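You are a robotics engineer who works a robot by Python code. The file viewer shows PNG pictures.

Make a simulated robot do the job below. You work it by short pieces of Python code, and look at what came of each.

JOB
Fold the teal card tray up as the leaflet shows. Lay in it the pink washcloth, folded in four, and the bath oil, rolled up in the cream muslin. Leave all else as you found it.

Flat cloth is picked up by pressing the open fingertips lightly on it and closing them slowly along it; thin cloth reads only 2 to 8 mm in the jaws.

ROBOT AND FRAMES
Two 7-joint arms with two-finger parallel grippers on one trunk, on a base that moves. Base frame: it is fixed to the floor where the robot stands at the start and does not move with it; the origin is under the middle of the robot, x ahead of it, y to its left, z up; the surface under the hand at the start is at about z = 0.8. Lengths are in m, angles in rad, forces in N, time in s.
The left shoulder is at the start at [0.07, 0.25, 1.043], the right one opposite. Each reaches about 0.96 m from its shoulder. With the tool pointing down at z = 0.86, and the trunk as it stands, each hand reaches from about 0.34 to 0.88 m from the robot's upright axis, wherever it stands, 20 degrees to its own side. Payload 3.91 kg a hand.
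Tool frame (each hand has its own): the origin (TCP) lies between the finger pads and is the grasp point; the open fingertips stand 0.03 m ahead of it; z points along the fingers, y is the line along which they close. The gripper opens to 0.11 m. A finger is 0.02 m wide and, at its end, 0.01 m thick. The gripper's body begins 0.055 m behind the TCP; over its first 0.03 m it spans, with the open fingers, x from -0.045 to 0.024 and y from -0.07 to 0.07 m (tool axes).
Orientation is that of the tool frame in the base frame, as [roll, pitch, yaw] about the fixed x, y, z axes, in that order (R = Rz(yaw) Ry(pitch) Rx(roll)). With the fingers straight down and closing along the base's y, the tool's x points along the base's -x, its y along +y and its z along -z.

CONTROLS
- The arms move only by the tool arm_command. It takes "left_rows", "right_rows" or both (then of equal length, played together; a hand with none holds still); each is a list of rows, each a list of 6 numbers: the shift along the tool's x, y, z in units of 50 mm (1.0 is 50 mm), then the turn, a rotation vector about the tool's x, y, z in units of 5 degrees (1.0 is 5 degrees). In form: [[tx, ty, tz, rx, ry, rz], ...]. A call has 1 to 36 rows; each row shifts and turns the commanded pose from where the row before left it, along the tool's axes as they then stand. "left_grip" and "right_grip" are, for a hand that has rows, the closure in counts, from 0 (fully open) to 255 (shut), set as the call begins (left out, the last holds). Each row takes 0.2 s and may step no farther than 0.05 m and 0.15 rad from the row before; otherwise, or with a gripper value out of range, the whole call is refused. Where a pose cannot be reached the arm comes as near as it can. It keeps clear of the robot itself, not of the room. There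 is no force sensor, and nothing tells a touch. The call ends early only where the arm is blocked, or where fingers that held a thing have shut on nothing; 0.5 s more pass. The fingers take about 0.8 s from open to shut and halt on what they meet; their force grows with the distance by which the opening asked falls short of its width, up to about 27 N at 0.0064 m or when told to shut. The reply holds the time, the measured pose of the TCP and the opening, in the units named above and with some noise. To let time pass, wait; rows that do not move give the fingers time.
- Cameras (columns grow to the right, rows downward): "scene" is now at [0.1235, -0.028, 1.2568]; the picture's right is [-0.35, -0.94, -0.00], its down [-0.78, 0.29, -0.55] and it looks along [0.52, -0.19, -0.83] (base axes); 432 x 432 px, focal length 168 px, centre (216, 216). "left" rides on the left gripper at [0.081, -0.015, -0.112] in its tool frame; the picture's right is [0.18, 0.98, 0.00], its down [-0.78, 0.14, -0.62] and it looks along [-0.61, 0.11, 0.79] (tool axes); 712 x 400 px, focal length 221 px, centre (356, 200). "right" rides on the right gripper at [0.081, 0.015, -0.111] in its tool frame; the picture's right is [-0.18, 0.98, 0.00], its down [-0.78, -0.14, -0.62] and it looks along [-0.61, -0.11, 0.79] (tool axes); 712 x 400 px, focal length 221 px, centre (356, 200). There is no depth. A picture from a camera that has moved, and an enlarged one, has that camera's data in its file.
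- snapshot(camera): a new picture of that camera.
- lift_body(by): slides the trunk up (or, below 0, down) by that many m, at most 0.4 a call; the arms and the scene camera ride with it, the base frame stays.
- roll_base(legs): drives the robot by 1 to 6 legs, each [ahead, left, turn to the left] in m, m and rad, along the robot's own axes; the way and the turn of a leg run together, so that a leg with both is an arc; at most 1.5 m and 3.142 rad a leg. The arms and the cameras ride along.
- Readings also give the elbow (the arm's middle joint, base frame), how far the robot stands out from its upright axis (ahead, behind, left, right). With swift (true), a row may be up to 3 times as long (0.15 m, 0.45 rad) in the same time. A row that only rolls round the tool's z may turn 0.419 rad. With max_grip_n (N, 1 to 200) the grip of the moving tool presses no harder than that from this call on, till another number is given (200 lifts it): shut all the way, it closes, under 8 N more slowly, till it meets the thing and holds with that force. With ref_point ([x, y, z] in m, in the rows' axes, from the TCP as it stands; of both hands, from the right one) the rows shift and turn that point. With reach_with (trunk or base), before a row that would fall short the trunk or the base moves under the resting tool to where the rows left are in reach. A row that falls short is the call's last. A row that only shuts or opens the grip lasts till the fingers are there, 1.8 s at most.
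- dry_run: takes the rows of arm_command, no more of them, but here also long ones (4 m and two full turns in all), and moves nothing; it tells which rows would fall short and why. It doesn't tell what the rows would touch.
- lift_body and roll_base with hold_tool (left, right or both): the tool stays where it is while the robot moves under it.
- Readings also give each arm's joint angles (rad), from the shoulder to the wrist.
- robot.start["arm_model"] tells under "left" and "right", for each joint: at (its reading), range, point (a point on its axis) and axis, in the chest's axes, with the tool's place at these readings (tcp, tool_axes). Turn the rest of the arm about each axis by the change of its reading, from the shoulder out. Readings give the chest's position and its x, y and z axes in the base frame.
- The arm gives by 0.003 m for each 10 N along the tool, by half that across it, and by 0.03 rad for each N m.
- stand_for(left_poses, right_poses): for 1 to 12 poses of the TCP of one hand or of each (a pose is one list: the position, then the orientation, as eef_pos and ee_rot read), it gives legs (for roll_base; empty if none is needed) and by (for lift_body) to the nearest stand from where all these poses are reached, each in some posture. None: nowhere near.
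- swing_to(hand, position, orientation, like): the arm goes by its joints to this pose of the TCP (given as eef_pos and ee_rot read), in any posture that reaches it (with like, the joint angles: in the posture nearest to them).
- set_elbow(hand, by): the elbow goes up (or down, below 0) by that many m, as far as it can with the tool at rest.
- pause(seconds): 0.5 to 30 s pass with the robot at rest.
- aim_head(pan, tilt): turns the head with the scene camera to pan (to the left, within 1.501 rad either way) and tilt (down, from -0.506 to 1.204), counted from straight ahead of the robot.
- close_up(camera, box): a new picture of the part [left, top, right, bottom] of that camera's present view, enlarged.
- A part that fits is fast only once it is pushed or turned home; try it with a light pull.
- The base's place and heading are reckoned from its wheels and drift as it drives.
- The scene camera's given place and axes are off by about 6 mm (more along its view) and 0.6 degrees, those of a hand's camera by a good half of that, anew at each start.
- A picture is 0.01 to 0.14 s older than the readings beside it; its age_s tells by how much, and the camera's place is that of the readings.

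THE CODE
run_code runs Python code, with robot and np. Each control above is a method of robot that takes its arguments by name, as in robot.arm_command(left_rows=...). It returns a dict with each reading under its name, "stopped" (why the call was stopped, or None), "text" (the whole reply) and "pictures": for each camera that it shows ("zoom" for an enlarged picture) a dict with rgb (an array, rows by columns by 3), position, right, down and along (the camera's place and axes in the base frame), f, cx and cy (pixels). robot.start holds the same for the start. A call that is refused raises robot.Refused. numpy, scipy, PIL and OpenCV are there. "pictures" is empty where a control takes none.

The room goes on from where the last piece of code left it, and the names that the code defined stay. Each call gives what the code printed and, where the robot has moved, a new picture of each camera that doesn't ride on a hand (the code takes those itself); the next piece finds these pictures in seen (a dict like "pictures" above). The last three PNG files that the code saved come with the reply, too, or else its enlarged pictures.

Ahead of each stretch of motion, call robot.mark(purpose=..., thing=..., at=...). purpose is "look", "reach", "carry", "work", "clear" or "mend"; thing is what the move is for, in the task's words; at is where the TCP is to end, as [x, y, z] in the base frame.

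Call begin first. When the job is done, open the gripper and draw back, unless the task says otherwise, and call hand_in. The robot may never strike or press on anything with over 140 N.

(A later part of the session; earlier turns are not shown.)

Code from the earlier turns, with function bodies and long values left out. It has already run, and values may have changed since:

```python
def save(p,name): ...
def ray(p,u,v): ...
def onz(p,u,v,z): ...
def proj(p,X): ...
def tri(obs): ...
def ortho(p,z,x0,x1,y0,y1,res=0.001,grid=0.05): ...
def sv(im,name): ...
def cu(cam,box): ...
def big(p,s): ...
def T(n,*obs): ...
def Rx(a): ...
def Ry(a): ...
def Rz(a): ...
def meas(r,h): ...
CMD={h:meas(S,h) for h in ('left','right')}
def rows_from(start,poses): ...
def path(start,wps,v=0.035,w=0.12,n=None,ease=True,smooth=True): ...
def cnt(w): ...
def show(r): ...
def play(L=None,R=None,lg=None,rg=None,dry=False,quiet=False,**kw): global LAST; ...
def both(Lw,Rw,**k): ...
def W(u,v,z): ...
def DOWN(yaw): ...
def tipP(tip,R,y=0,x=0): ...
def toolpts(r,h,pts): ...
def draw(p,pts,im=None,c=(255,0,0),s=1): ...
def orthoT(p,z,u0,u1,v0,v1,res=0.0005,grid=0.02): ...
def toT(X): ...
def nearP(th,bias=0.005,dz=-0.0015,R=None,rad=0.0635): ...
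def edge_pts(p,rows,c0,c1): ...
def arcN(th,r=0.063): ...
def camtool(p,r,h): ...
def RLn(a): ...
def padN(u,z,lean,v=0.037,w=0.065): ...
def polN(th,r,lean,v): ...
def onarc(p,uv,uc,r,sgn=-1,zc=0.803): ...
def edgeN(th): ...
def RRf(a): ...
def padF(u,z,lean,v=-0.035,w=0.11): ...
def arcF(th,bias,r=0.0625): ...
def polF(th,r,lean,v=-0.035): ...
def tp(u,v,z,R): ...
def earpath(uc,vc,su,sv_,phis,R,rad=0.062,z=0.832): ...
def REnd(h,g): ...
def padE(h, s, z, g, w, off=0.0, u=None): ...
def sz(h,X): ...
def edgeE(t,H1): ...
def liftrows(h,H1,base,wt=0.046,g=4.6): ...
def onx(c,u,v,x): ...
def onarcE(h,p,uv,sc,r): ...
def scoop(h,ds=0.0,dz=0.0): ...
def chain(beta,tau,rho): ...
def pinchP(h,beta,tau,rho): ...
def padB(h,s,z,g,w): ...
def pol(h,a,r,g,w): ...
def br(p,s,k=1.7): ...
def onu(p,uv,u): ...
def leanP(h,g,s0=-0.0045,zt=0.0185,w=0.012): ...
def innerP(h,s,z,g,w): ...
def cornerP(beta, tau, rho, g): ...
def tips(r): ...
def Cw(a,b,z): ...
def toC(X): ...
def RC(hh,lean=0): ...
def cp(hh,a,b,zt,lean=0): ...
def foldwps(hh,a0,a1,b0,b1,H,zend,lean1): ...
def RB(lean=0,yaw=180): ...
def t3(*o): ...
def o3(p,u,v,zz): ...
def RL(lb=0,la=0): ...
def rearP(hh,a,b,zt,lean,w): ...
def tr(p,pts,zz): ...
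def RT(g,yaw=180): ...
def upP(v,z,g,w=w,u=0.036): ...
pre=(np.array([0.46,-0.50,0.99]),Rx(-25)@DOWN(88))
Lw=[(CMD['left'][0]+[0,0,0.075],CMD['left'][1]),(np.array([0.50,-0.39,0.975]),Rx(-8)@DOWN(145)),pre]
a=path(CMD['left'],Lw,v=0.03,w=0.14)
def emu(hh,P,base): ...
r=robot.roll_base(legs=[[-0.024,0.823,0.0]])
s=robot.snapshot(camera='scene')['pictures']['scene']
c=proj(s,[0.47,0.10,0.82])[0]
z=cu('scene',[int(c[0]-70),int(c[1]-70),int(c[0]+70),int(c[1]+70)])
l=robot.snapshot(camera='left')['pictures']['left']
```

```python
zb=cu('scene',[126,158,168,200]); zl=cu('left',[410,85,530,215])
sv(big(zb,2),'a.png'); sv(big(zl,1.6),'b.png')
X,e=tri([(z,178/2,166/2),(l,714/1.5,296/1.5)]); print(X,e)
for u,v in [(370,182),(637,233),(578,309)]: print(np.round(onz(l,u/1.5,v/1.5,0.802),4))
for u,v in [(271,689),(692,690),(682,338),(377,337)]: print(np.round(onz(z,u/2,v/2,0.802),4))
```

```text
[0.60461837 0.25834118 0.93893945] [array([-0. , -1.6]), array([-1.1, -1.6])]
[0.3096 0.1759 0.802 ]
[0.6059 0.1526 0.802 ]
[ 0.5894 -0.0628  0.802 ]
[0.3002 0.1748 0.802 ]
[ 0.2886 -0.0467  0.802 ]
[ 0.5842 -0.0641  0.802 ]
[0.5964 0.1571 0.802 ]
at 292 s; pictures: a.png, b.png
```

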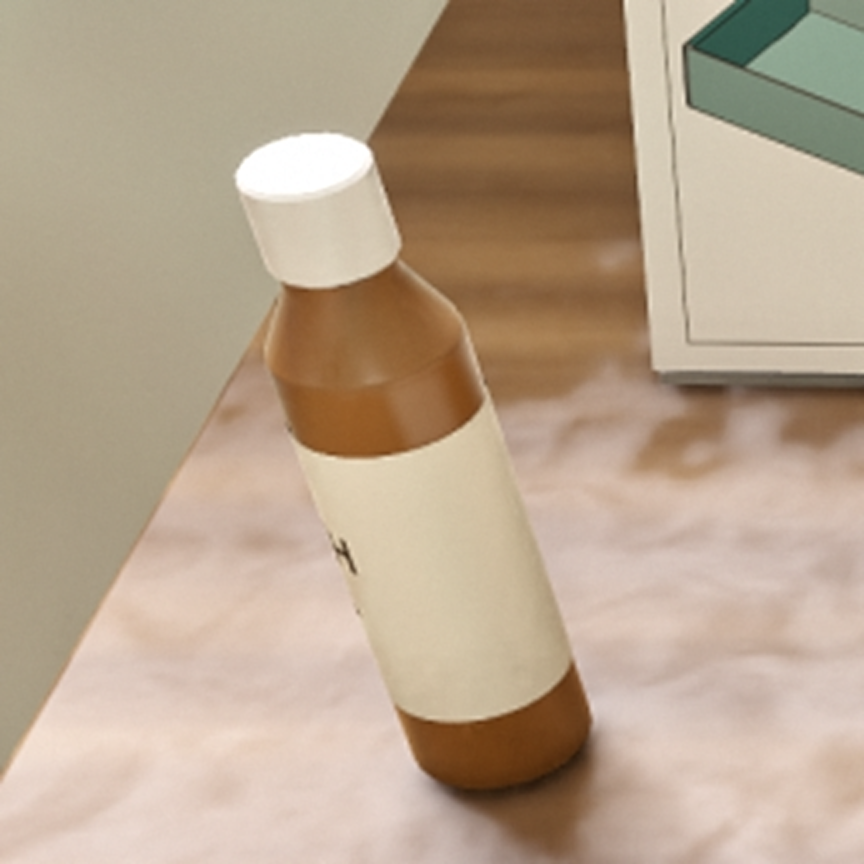

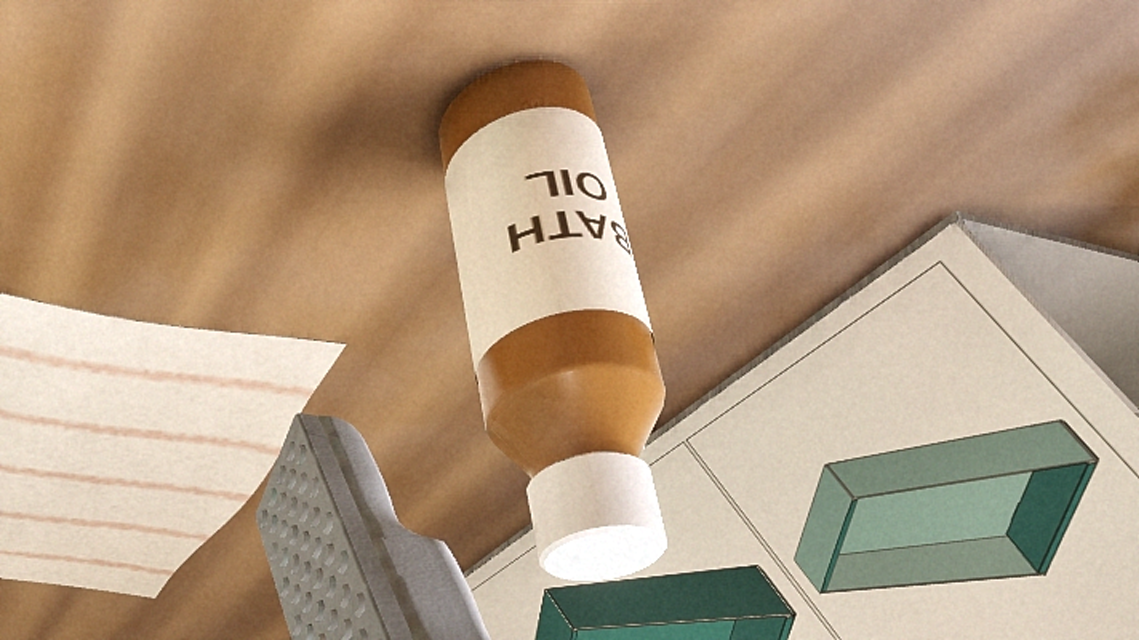

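```python
from scipy.optimize import least_squares
def rd(p,u,v,k):
    o,d=ray(p,u/k,v/k); n=np.array([-d[1],d[0]]); n/=np.linalg.norm(n); return o[:2],n
Ls=[rd(zl,446,178,1.6),rd(zl,477,372,1.6),rd(zl,597,123,1.6),rd(zl,653,336,1.6)]
Ss=[rd(zb,291,430,2),rd(zb,397,706,2),rd(zb,487,395,2),rd(zb,573,660,2)]
for nm,S_ in (('left',Ls),('scene',Ss),('both',Ls+Ss)):
    f=lambda q:[abs((q[:2]-o)@n)-q[2] for o,n in S_]+[1e-3*(q[0]-0.606),1e-3*(q[1]-0.257)]
    q=least_squares(f,[0.606,0.257,0.018]); print(nm,np.round(q.x,4),np.round(q.fun*1000,1))
bx=np.array([0.607,0.257])
def hz(p,u,v,k,rad=0):
    o,d=ray(p,u/k,v/k); t=(np.linalg.norm(bx-o[:2])-rad)/np.linalg.norm(d[:2]); return round(o[2]+t*d[2],4)
print('top',hz(zl,603,553,1.6),hz(zb,305,165,2),'shoulder',hz(zl,572,372,1.6,0.018),hz(zb,378,385,2,0.018),'bottom',hz(zl,515,63,1.6,0.018),hz(zb,508,788,2,0.018))
print('left cam base rim on table',onz(zl,515/1.6,63/1.6,0.801))
```

```text
left [0.4931 0.4043 0.0041] [-0.1  0.1  0.  -0.  -0.1  0.1]
scene [0.5344 0.2293 0.0166] [ 0.1 -0.1  0.1 -0.1 -0.1 -0. ]
both [0.6056 0.2602 0.0186] [-0.5  0.1 -0.1 -0.4  0.3  0.2  0.4  0.1 -0.   0. ]
top 0.94 0.9355 shoulder 0.9046 0.8975 bottom 0.8072 0.7974
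left cam base rim on table [0.60287595 0.26961672 0.801     ]
at 292 s; pictures: none, as the robot has not moved
```

```python
CC=np.array([0.448,0.055,0]); CA=-3.4
print('table left edge',onz(s,90,262,0.801),onz(s,147,157,0.801))
RG=Rz(CA)@Rx(-63)@DOWN(90)
BX=np.array([0.606,0.258,0.861])
def gB(back): return (BX-RG@np.array([0,0,0.0185+back]),RG)
preB=gB(0.062)
Lw=[(np.array([0.54,0.355,0.955]),Rz(CA)@Rx(-47)@DOWN(90)),preB]
a=path(CMD['left'],Lw,v=0.028)
q=robot.dry_run(left_rows=rows_from(CMD['left'],a+[gB(0)])); print(q['text'])
robot.mark(purpose='reach',thing='bath oil',at=[float(x) for x in gB(0)[0]])
r=play(L=a,lg=0.07)
l=robot.snapshot(camera='left')['pictures']['left']; sv(br(l,1.5,1.0),'b.png'); print(r['left_elbow'])
```

```text
table left edge [0.26979167 0.37051436 0.801     ] [0.95586213 0.35701925 0.801     ]
every row is in reach
left pos [0.6109 0.3298 0.8983] err mm [0.6 0.2 0.8] rot [ 0.1  0.  -0.1] w 0.0698
right pos [ 0.3023 -0.3844  0.9709] err mm [-0.1  0.5  0.2] rot [0. 0. 0.] w 0.0793
[0.2468, 0.4951, 0.996]
at 295 s; pictures: scene, b.png
```

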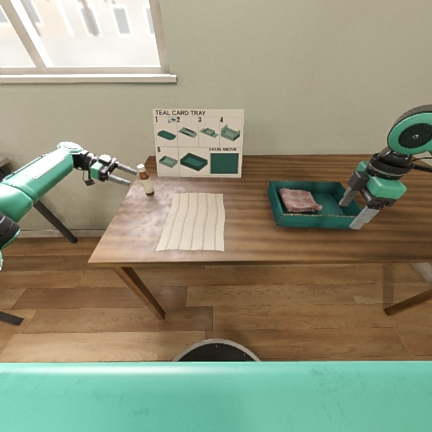

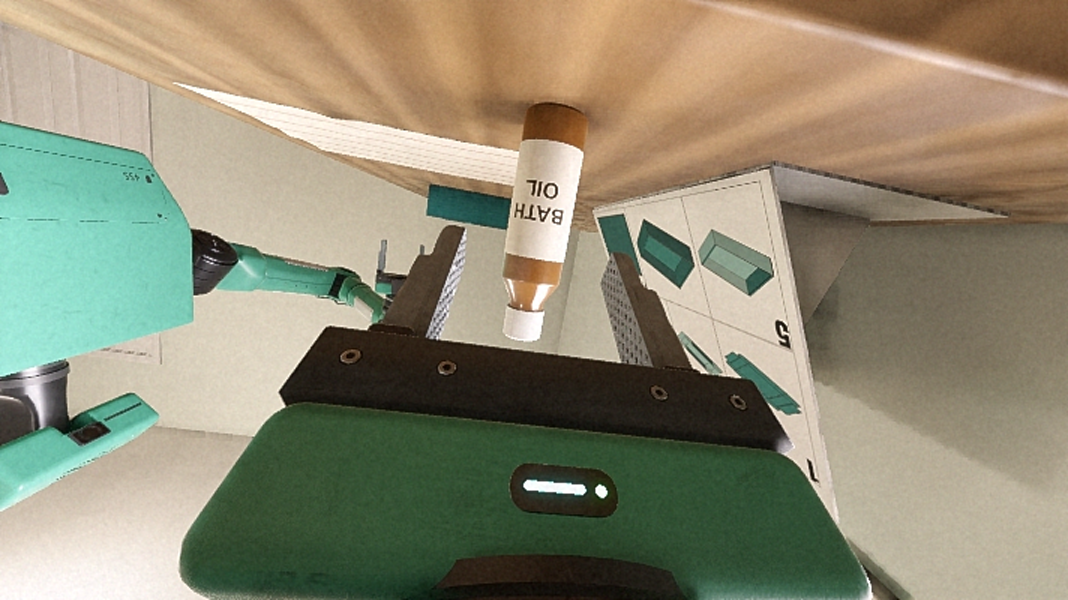

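```python
z2=cu('left',[310,55,420,235]); sv(big(z2,1.6),'a.png')
im=z2['rgb'].astype(float); print(im.shape)
L2=[rd(l,521.5,139,1.5),rd(l,504,252,1.5),rd(l,584,152,1.5),rd(l,563,265,1.5)]
f=lambda q:[abs((q[:2]-o)@n)-q[2] for o,n in Ls+L2]
q=least_squares(f,[0.606,0.257,0.018]); print(np.round(q.x,4),np.round(q.fun*1000,1))
f=lambda q:[abs((q[:2]-o)@n)-0.0185 for o,n in L2]
q=least_squares(f,[0.606,0.257]); print(np.round(q.x,4),np.round(q.fun*1000,1))
```

```text
(400, 712, 3)
[0.6114 0.2529 0.0192] [-0.4  0.2 -0.  -0.3 -0.3  0.6  0.5 -0.2]
[0.6111 0.2624] [-0.4  0.4  0.3 -0.3]
at 295 s; pictures: a.png
```

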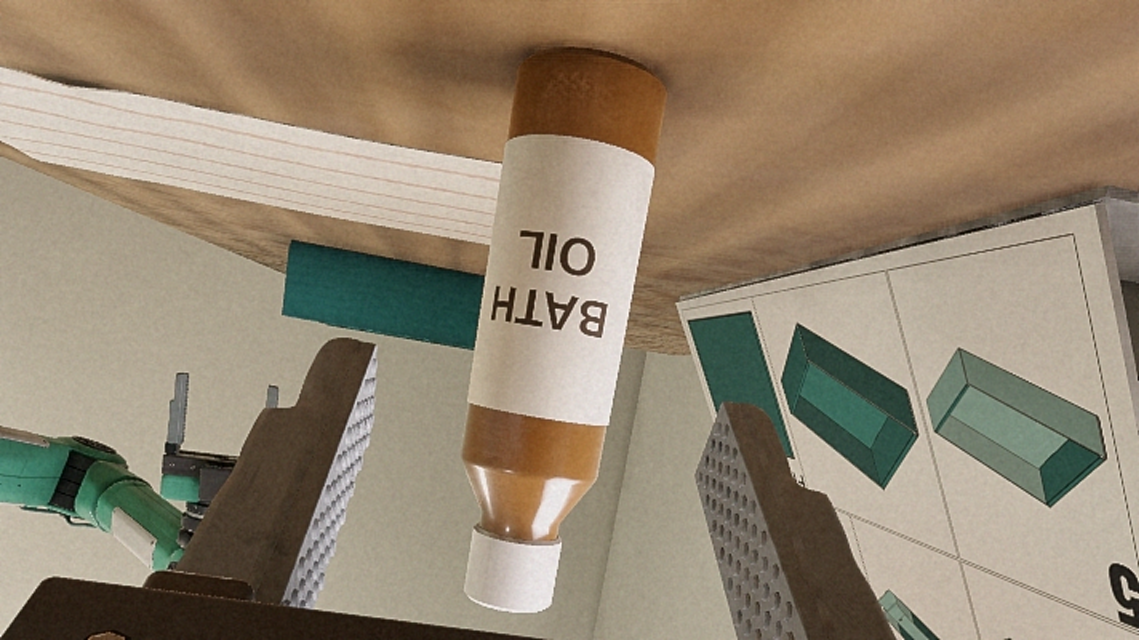

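```python
BX=np.array([0.6078,0.2565,0.861])
robot.mark(purpose='reach',thing='bath oil',at=[float(x) for x in gB(0)[0]])
r=play(L=path(CMD['left'],[gB(0.025),gB(0)],v=0.018))
zb=cu('scene',[118,155,168,205]); sv(big(zb,2),'a.png')
r=play(L=[gB(0)]*2,lg=0.0,max_grip_n=12)
z2=cu('left',[290,45,430,235]); sv(big(z2,1.6),'b.png')
zb=cu('scene',[118,155,168,205]); sv(big(zb,2),'c.png')
```

```text
left pos [0.6092 0.2732 0.8703] err mm [0.4 0.2 0.9] rot [ 0.1  0.  -0.2] w 0.0698
right pos [ 0.3025 -0.3845  0.9708] err mm [0.1 0.4 0.1] rot [0. 0. 0.] w 0.0793
left pos [0.6091 0.273  0.8705] err mm [0.3 0.  1.1] rot [ 0.1  0.1 -0.2] w 0.0372
right pos [ 0.3023 -0.3845  0.9709] err mm [-0.1  0.4  0.2] rot [-0.  -0.1 -0. ] w 0.0793
at 299 s; pictures: scene, a.png, b.png, c.png
```

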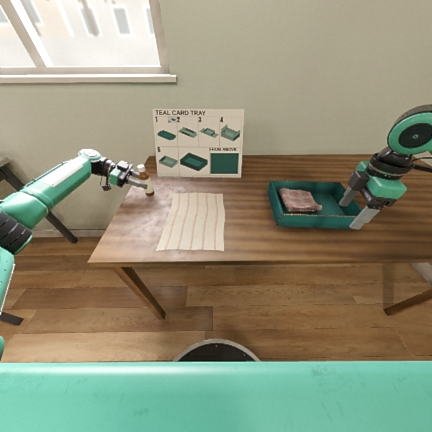

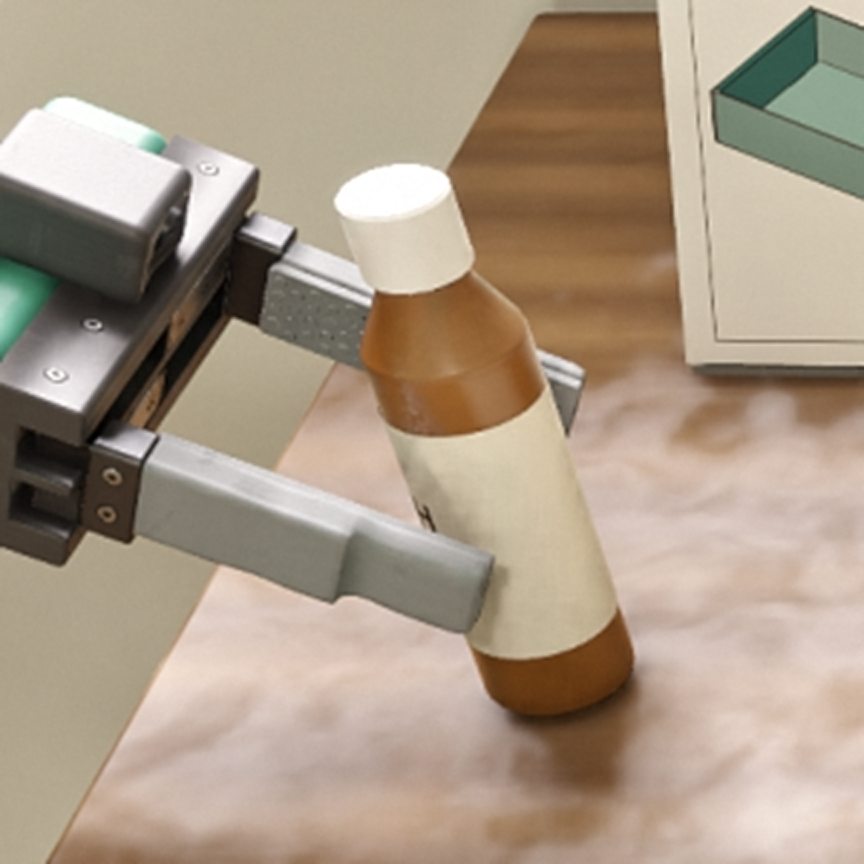

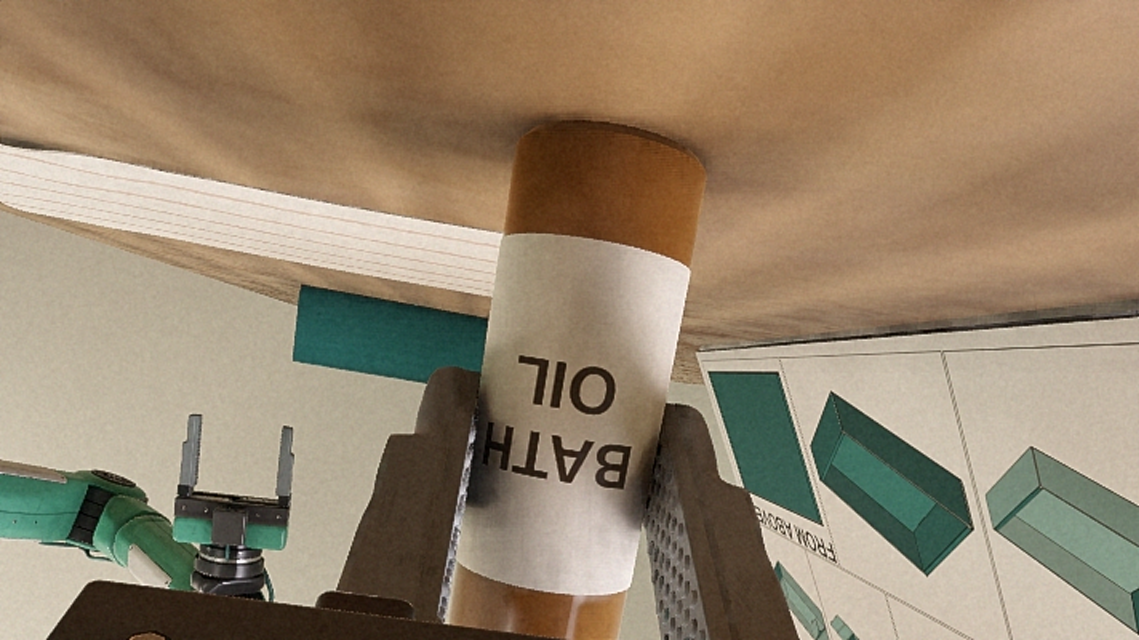

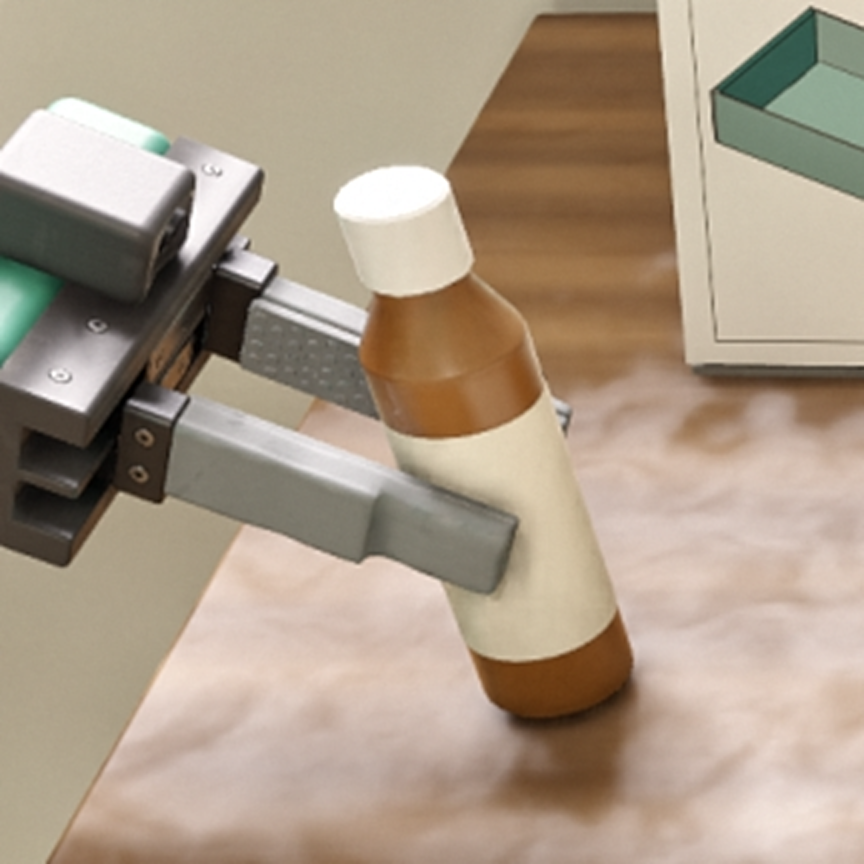

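```python
def bP(X,ang): 
    R=Rz(CA)@Rx(ang)@DOWN(90); return (np.array(X)-R@np.array([0,0,0.0185]),R)
fin=bP(Cw(-0.045,0.006,0.8205),27)
Lw=[bP(BX+[-0.004,-0.002,0.035],-60),bP([0.52,0.18,0.915],-20),bP(Cw(-0.035,0.015,0.865),20),bP(Cw(-0.045,0.006,0.832),27)]
a=path(CMD['left'],Lw,v=0.028,w=0.12); a+=path(a[-1],[fin],n=3,ease=False)
q=play(L=a,dry=True)
if 'every row' in q['text']:
    robot.mark(purpose='carry',thing='bath oil onto the cream muslin',at=[float(x) for x in fin[0]])
    r=play(L=a)
    z=cu('scene',[140,165,240,265]); sv(br(z,2,1.0),'a.png')
    l=robot.snapshot(camera='left')['pictures']['left']; sv(br(l,1.5,1.0),'b.png')
```

```text
19 rows: every row is in reach
left pos [0.403  0.0553 0.8377] err mm [0.1 0.  0.7] rot [-0.2 -0.  -0.2] w 0.0372
right pos [ 0.3024 -0.3854  0.9705] err mm [ 0.  -0.5 -0.2] rot [0. 0. 0.] w 0.0793
at 304 s; pictures: scene, a.png, b.png
```

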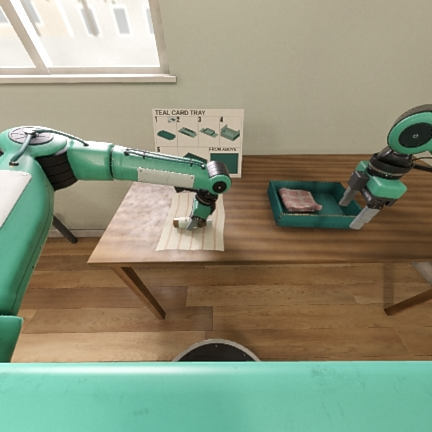

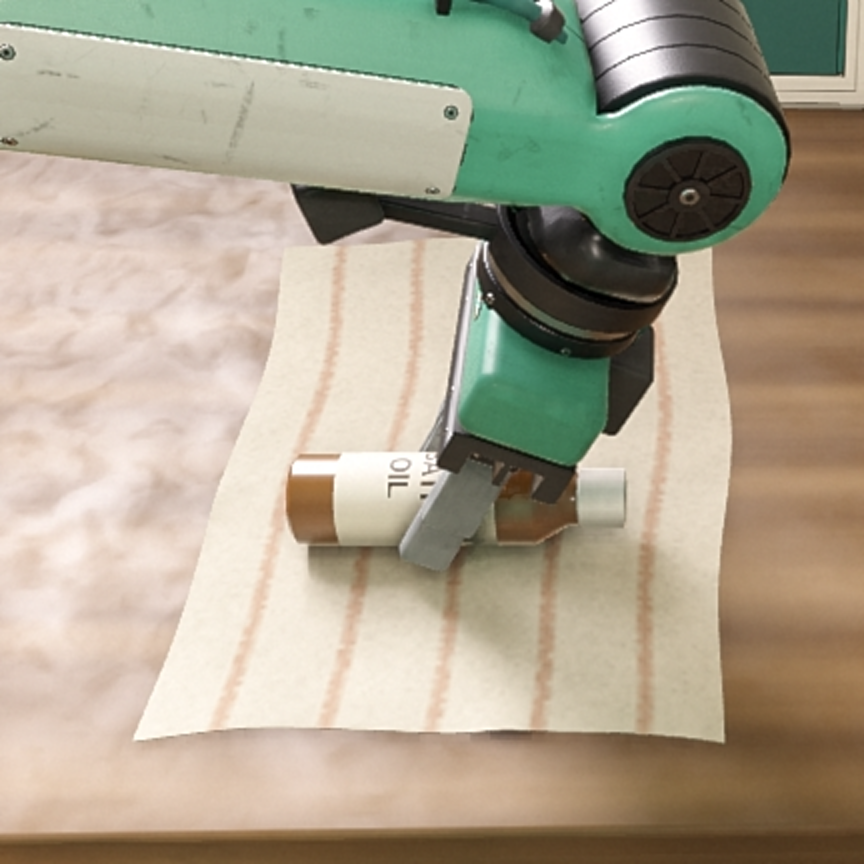

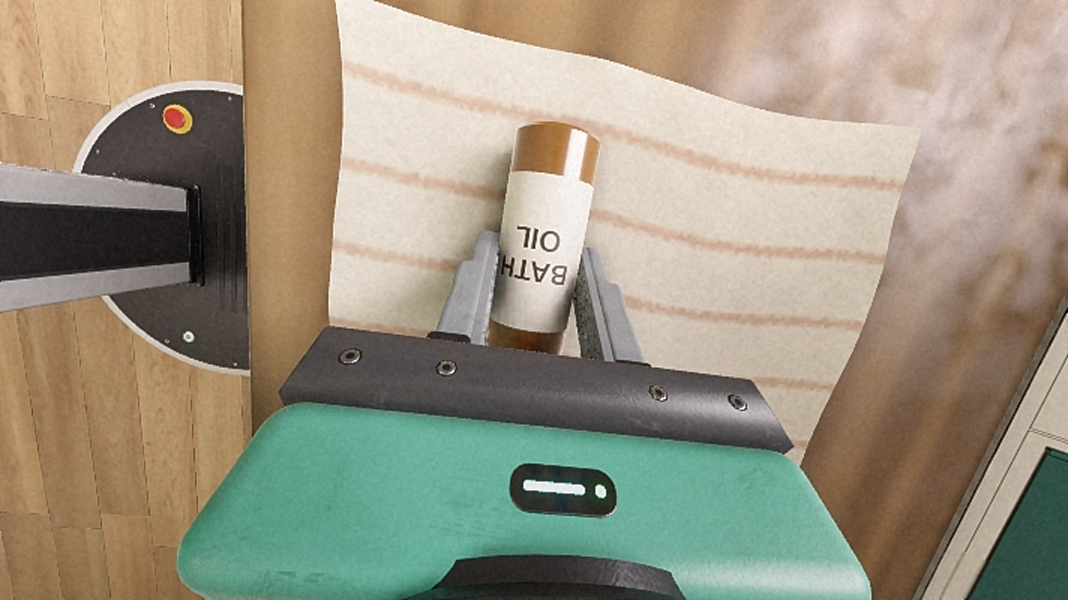

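```python
fin=bP(Cw(-0.045,0.006,0.8178),27)
r=play(L=path(CMD['left'],[fin],n=2,ease=False))
z=cu('scene',[165,200,215,250]); sv(br(z,2,1.0),'a.png')
```

```text
left pos [0.4033 0.0552 0.8371] err mm [ 0.4 -0.1  2.8] rot [-0.   0.  -0.2] w 0.0372
right pos [ 0.3016 -0.3856  0.9707] err mm [-0.8 -0.7  0. ] rot [ 0.  -0.1 -0. ] w 0.0793
at 304 s; pictures: scene, a.png
```

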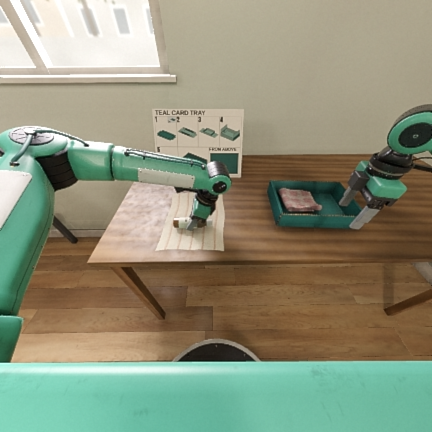

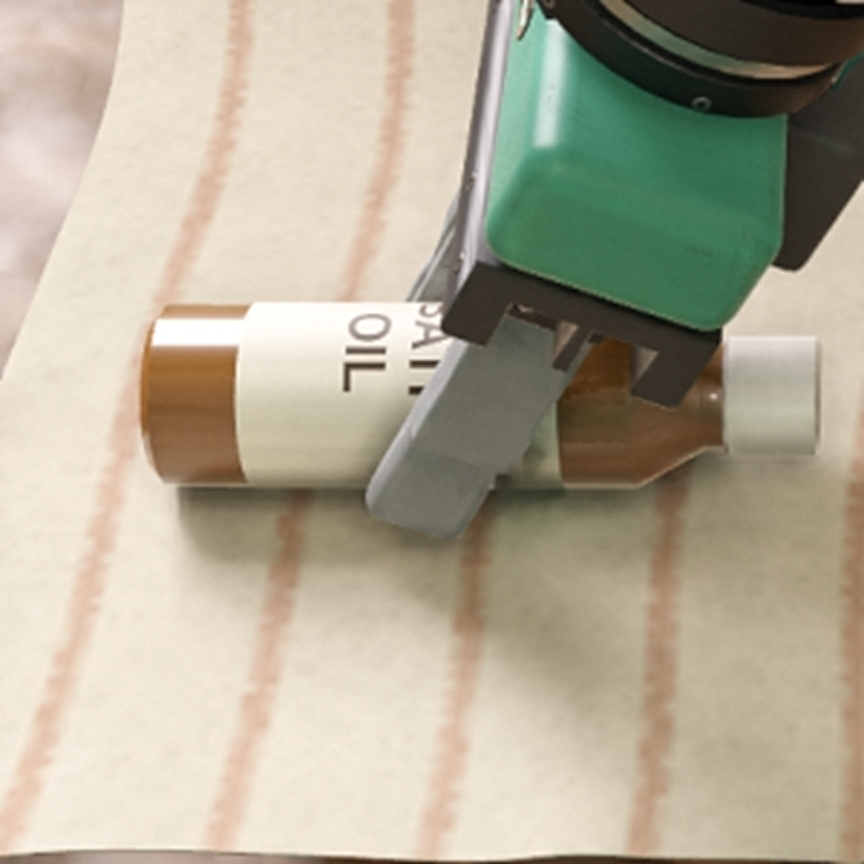

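```python
f2=bP(Cw(-0.045,0.006,0.8198),27)
robot.mark(purpose='clear',thing='bath oil',at=[float(x) for x in f2[0]+[0,0,0.04]])
r=play(L=[f2,f2],lg=0.05,quiet=True)
hl=cp('left',-0.128,0.082,0.828); hr=cp('right',-0.128,-0.082,0.828)
Lw=[(f2[0]+[0,0,0.045],bP([0,0,0],24)[1]),(np.array([0.345,0.115,0.895]),bP([0,0,0],5)[1]),hl]
a=path(CMD['left'],Lw,v=0.018,w=0.1)
Rw=[(np.array([0.305,-0.16,0.93]),RC('right')),(hr[0]+[0,-0.02,0.025],hr[1]),hr]
b=path(CMD['right'],Rw,v=0.032)
n=max(len(a),len(b)); print(len(a),len(b))
b=path(CMD['right'],Rw,n=n+2)
robot.mark(purpose='reach',thing='near edge of the cream muslin',at=[float(x) for x in hl[0]])
r=play(L=a,R=b,rg=0.035)
l=robot.snapshot(camera='left')['pictures']['left']; rc=robot.snapshot(camera='right')['pictures']['right']
sv(np.vstack([big(l,1.3),big(rc,1.3)]),'a.png')
```

```text
12 14
left pos [0.3255 0.1448 0.8585] err mm [0.4 0.4 0.5] rot [ 0.2  0.1 -0. ] w 0.0503
right pos [ 0.3161 -0.0201  0.857 ] err mm [ 0.7 -0.8 -1. ] rot [-0.  -0.3  0. ] w 0.0343
at 309 s; pictures: scene, a.png
```

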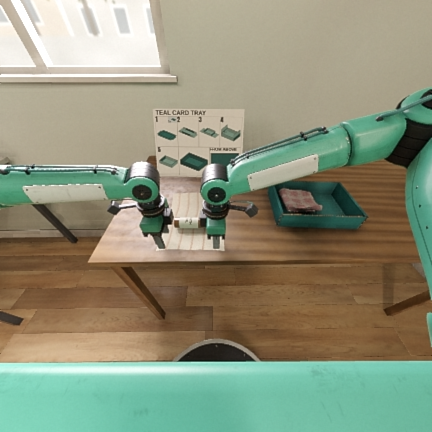

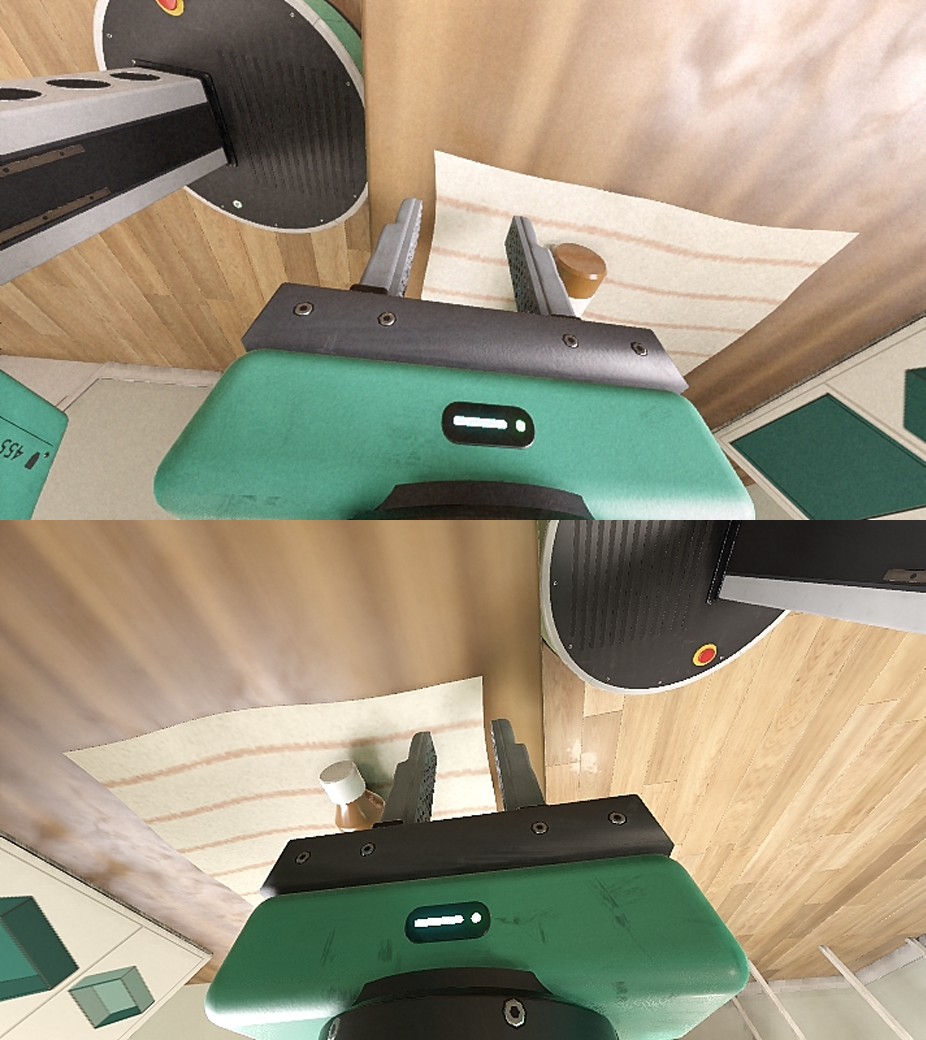

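```python
print('L',[np.round(toC(onz(l,u/1.3,v/1.3,0.802)),4) for u,v in [(434,151),(436,197),(432,240),(858,233)]])
print('R',[np.round(toC(onz(rc,u/1.3,(v-520)/1.3,0.802)),4) for u,v in [(482,677),(484,725),(489,768),(63,753)]])
print('bottle',np.round(toC(onz(l,580/1.3,260/1.3,0.8205)),4),np.round(toC(onz(rc,337/1.3,(771-520)/1.3,0.8205)),4))
```

```text
L [array([-0.1491,  0.1105,  0.802 ]), array([-0.1444,  0.0823,  0.802 ]), array([-0.1432,  0.0492,  0.802 ]), array([0.1469, 0.1076, 0.802 ])]
R [array([-0.1429, -0.1069,  0.802 ]), array([-0.14  , -0.0762,  0.802 ]), array([-0.1389, -0.0416,  0.802 ]), array([ 0.1535, -0.1063,  0.802 ])]
bottle [-0.0448  0.0634  0.8205] [-0.0419 -0.0697  0.8205]
at 309 s; pictures: none, as the robot has not moved
```

```python
gl=cp('left',-0.1248,0.082,0.8003); gr=cp('right',-0.119,-0.080,0.8008)
a,b=both([cp('left',-0.1248,0.082,0.809),gl],[cp('right',-0.119,-0.080,0.809),gr],v=0.008,ease=False)
robot.mark(purpose='reach',thing='near edge of the cream muslin',at=[float(x) for x in gl[0]])
r=play(L=a,R=b,lg=0.035)
zl=cu('left',[290,110,450,230]); zr=cu('right',[262,110,422,230]); sv(np.vstack([br(zl,1.2,1.0),br(zr,1.2,1.0)]),'a.png')
```

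```text
left pos [0.3284 0.1446 0.8318] err mm [0.1 0.3 1.5] rot [ 0.1 -0.  -0. ] w 0.0352
right pos [ 0.3249 -0.0186  0.8318] err mm [ 0.4 -0.8  1. ] rot [-0.1 -0.3  0. ] w 0.0343
at 310 s; pictures: scene, a.png
```

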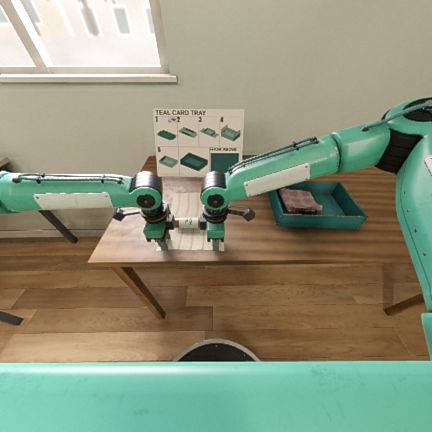

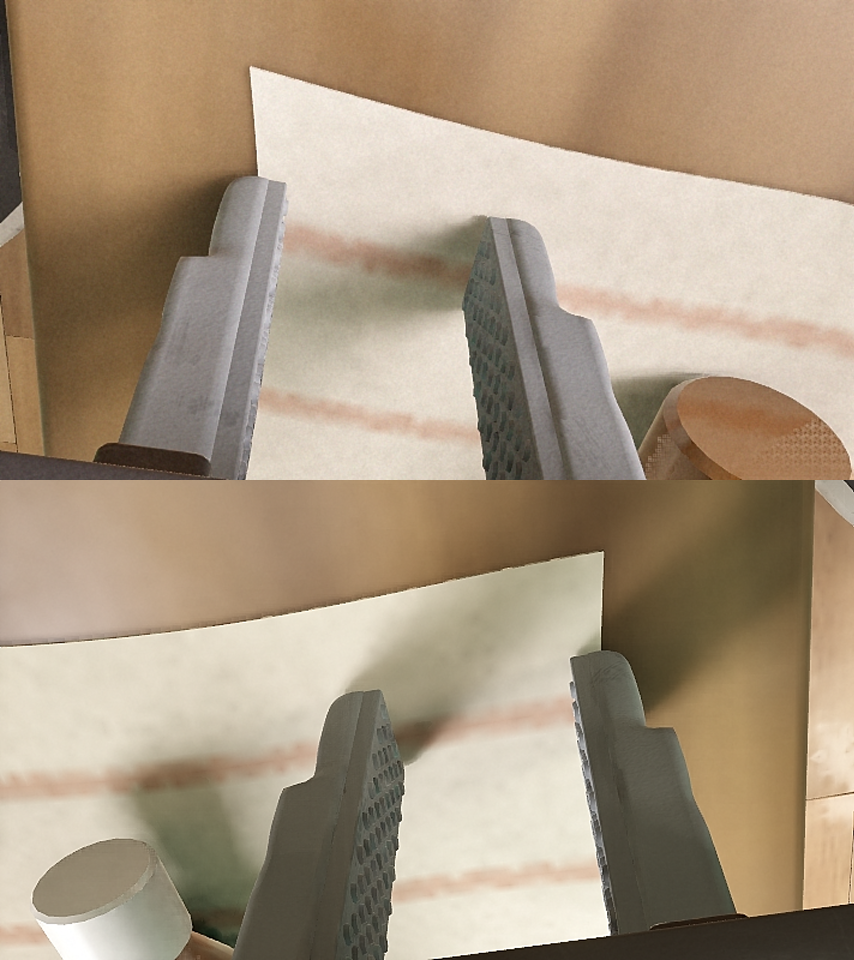

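```python
gl=cp('left',-0.110,0.082,0.7999); gr=cp('right',-0.1045,-0.080,0.8006)
a=path(CMD['left'],[gl],n=5,ease=False); b=path(CMD['right'],[gr],n=5,ease=False)
robot.mark(purpose='work',thing='near edge of the cream muslin',at=[float(x) for x in gl[0]])
r=play(L=a+[gl],R=b+[gr],lg=0.0,rg=0.0,max_grip_n=7)
zl=cu('left',[280,100,470,240]); zr=cu('right',[242,100,432,240]); sv(np.vstack([br(zl,1.2,1.0),br(zr,1.2,1.0)]),'a.png')
z=cu('scene',[140,175,240,275]); sv(br(z,2,1.0),'b.png')
```

```text
left pos [0.3432 0.1433 0.8316] err mm [ 0.1 -0.1  1.7] rot [-0.2 -0.2 -0.2] w 0.012
right pos [ 0.339  -0.0191  0.8319] err mm [ 0.1 -0.4  1.3] rot [-0.1 -0.1  0.2] w 0.011
at 312 s; pictures: scene, a.png, b.png
```

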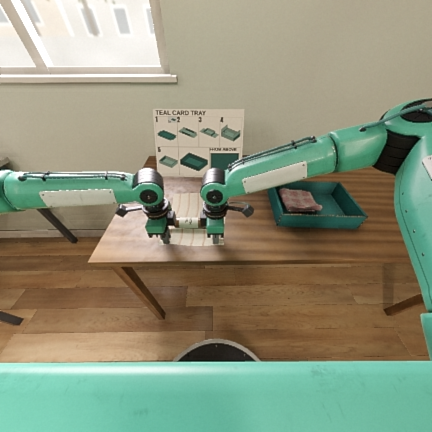

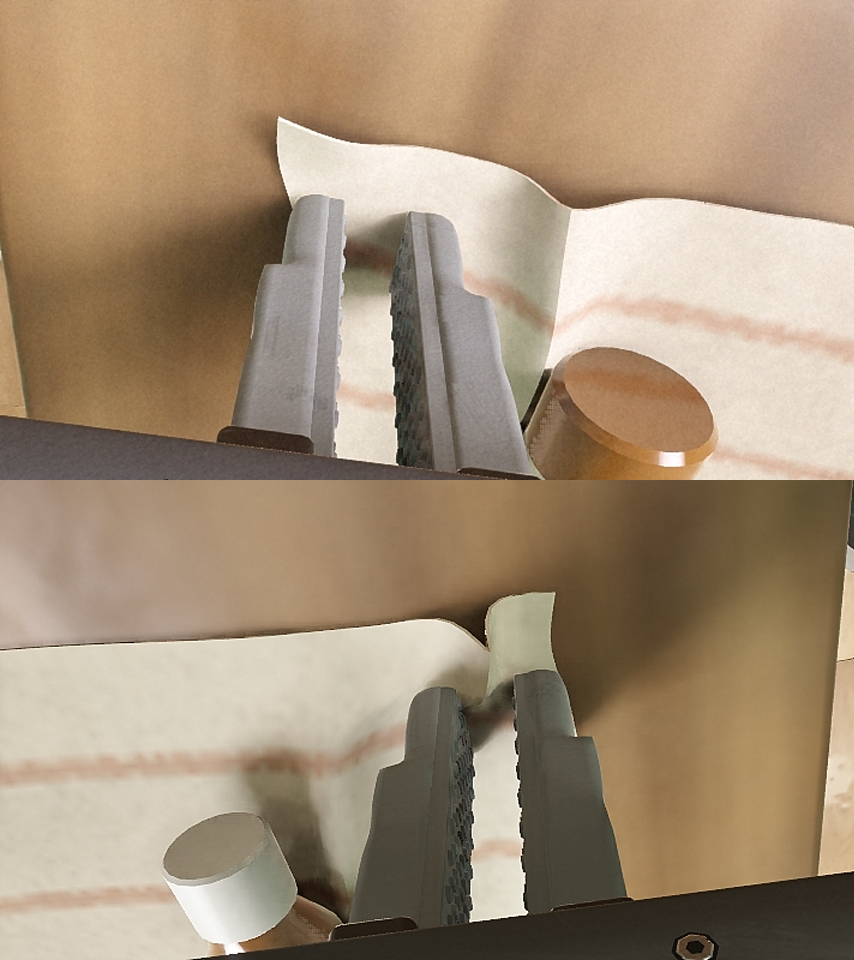

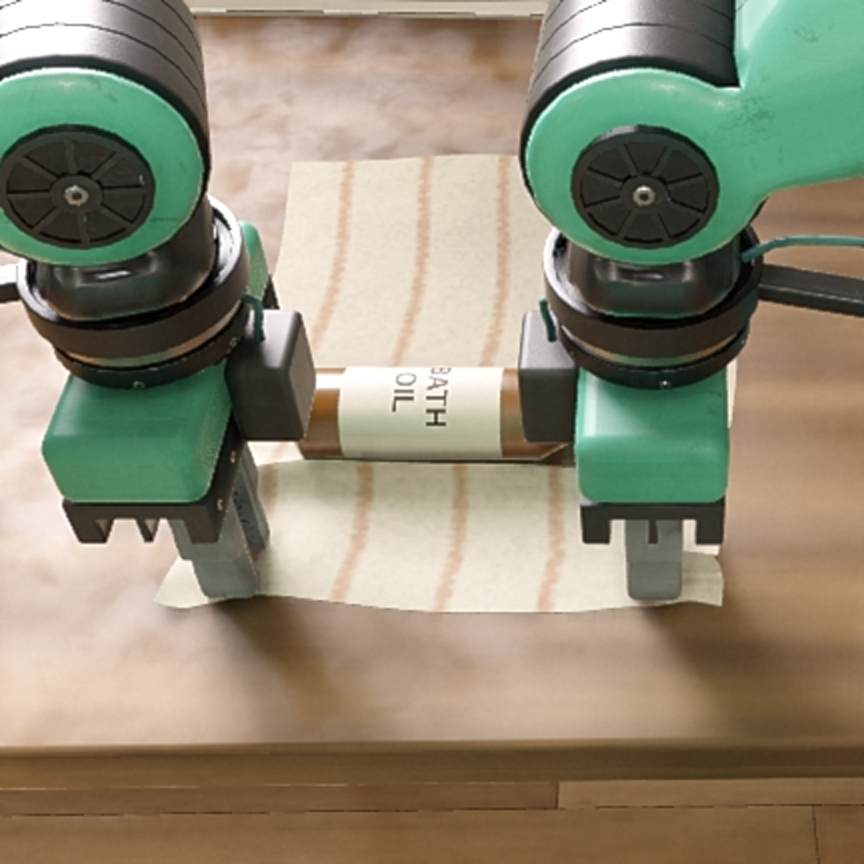

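```python
g1=cp('left',-0.1235,0.082,0.8003,0); g2=cp('left',-0.1235,0.082,0.7982,0.45)
robot.mark(purpose='mend',thing='near edge of the cream muslin',at=[float(x) for x in g2[0]])
r=play(L=[g1,g1,g1,g2,g2],R=[gr]*5,lg=0.036,rg=0.0,max_grip_n=7)
zl=cu('left',[280,100,470,240]); zr=cu('right',[242,100,432,240]); sv(np.vstack([br(zl,1.2,1.0),br(zr,1.2,1.0)]),'a.png')
```

```text
left pos [0.3307 0.1447 0.8316] err mm [0.9 0.5 3.4] rot [-0.3 -0.2 -0.1] w 0.0357
right pos [ 0.3391 -0.0191  0.8319] err mm [ 0.2 -0.4  1.3] rot [-0.1 -0.   0.2] w 0.0095
at 313 s; pictures: scene, a.png
```

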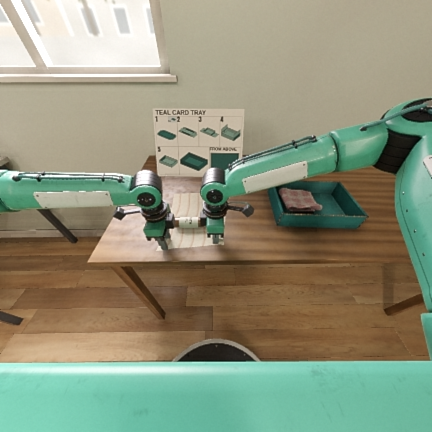

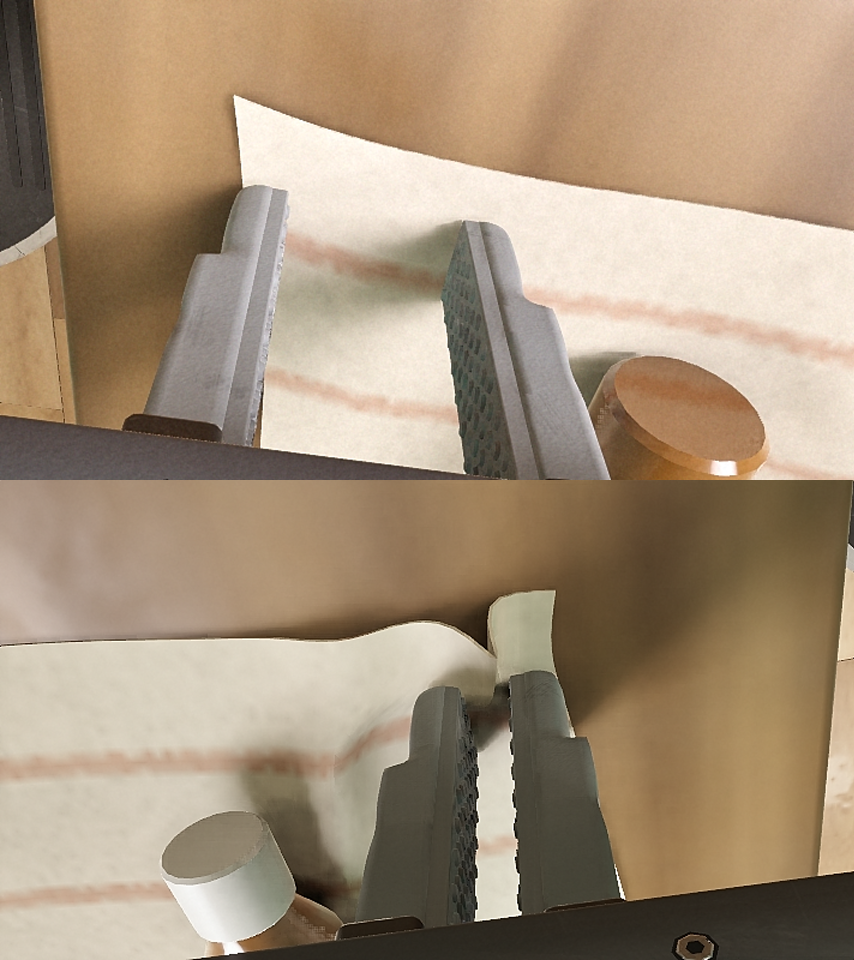

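```python
g3=cp('left',-0.1150,0.082,0.7983,0.45); g4=cp('left',-0.1085,0.082,0.7985,0.45)
robot.mark(purpose='work',thing='near edge of the cream muslin',at=[float(x) for x in g4[0]])
r=play(L=[g3],R=[gr],lg=0.019,rg=0.0,max_grip_n=14)
zl1=cu('left',[280,100,470,240])
r=play(L=[g4,g4],R=[gr]*2,lg=0.0,rg=0.0)
zl=cu('left',[280,100,470,240]); zr=cu('right',[242,100,432,240]); sv(np.vstack([br(zl,1.2,1.0),br(zr,1.2,1.0)]),'a.png'); sv(big(zl1,1),'b.png')
```

```text
left pos [0.3391 0.1434 0.8317] err mm [ 0.8 -0.3  3.4] rot [-0.1 -0.4 -0.3] w 0.019
right pos [ 0.3391 -0.0191  0.8319] err mm [ 0.2 -0.4  1.3] rot [-0.1 -0.1  0.2] w 0.0075
left pos [0.3456 0.1432 0.8318] err mm [ 0.8 -0.1  3.3] rot [-0.3 -0.1 -0. ] w 0.0022
right pos [ 0.3391 -0.0191  0.8319] err mm [ 0.2 -0.4  1.3] rot [-0.1 -0.1  0.2] w 0.0075
at 315 s; pictures: scene, a.png, b.png
```

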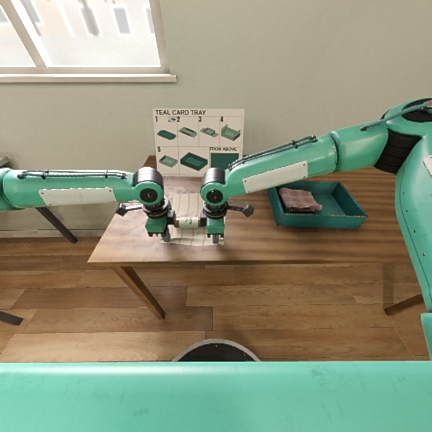

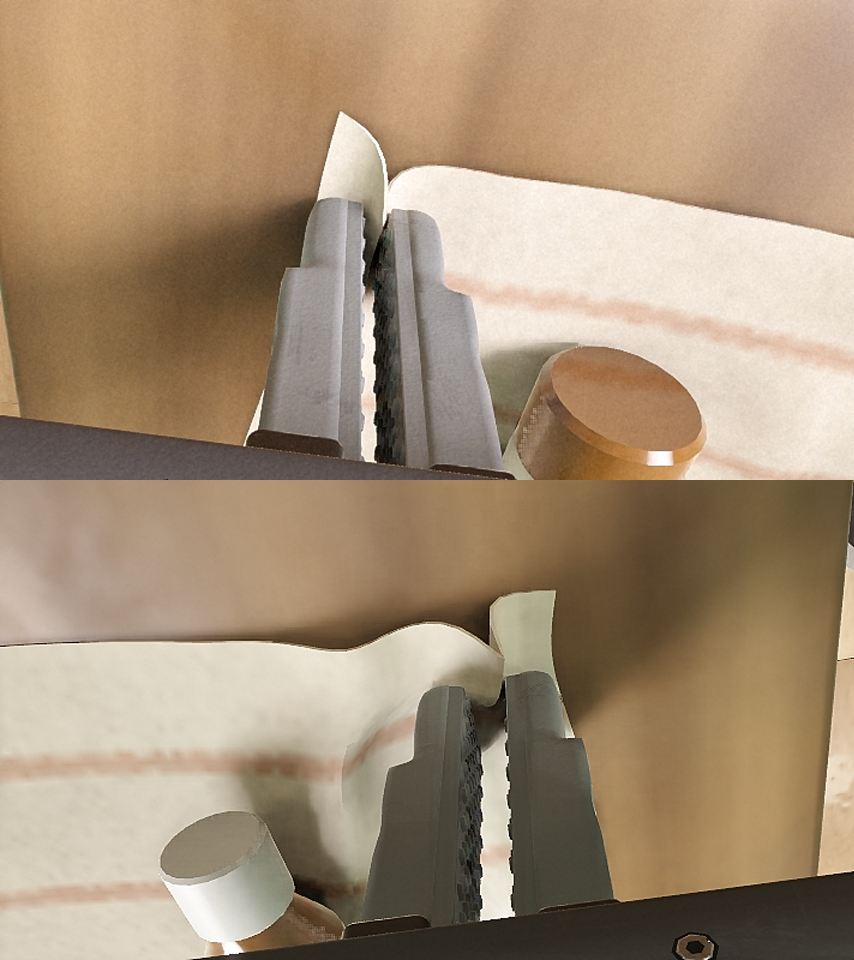

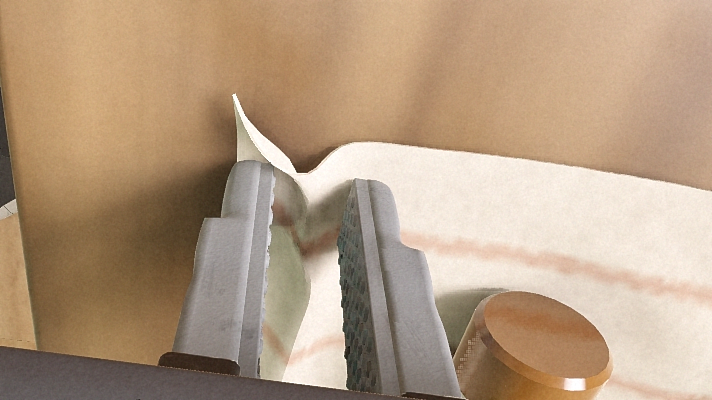

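```python
P1=[(-0.101,0.822,0),(-0.080,0.848,3),(-0.052,0.853,8)]
Lw=[cp('left',a_,0.082,z_,g_) for a_,z_,g_ in P1]; Rw=[cp('right',a_+d_,-0.080,z_,g_) for (a_,z_,g_),d_ in zip(P1,(0.005,0.008,0.009))]
a,b=both(Lw,Rw,v=0.012)
robot.mark(purpose='work',thing='edge of the cream muslin over the bath oil',at=[float(x) for x in Lw[-1][0]])
r=play(L=a,R=b)
zl=cu('left',[260,90,490,250]); zr=cu('right',[222,90,452,250]); sv(np.vstack([br(zl,1.2,1.0),br(zr,1.2,1.0)]),'a.png')
z=cu('scene',[140,175,240,275]); sv(br(z,2,1.0),'b.png')
```

```text
left pos [0.406  0.14   0.8834] err mm [0.9 0.3 0.7] rot [ 0.   0.1 -0. ] w 0.0022
right pos [ 0.4046 -0.0236  0.8822] err mm [ 0.1 -1.  -0.5] rot [-0.  -0.2 -0.1] w 0.002
at 318 s; pictures: scene, a.png, b.png
```

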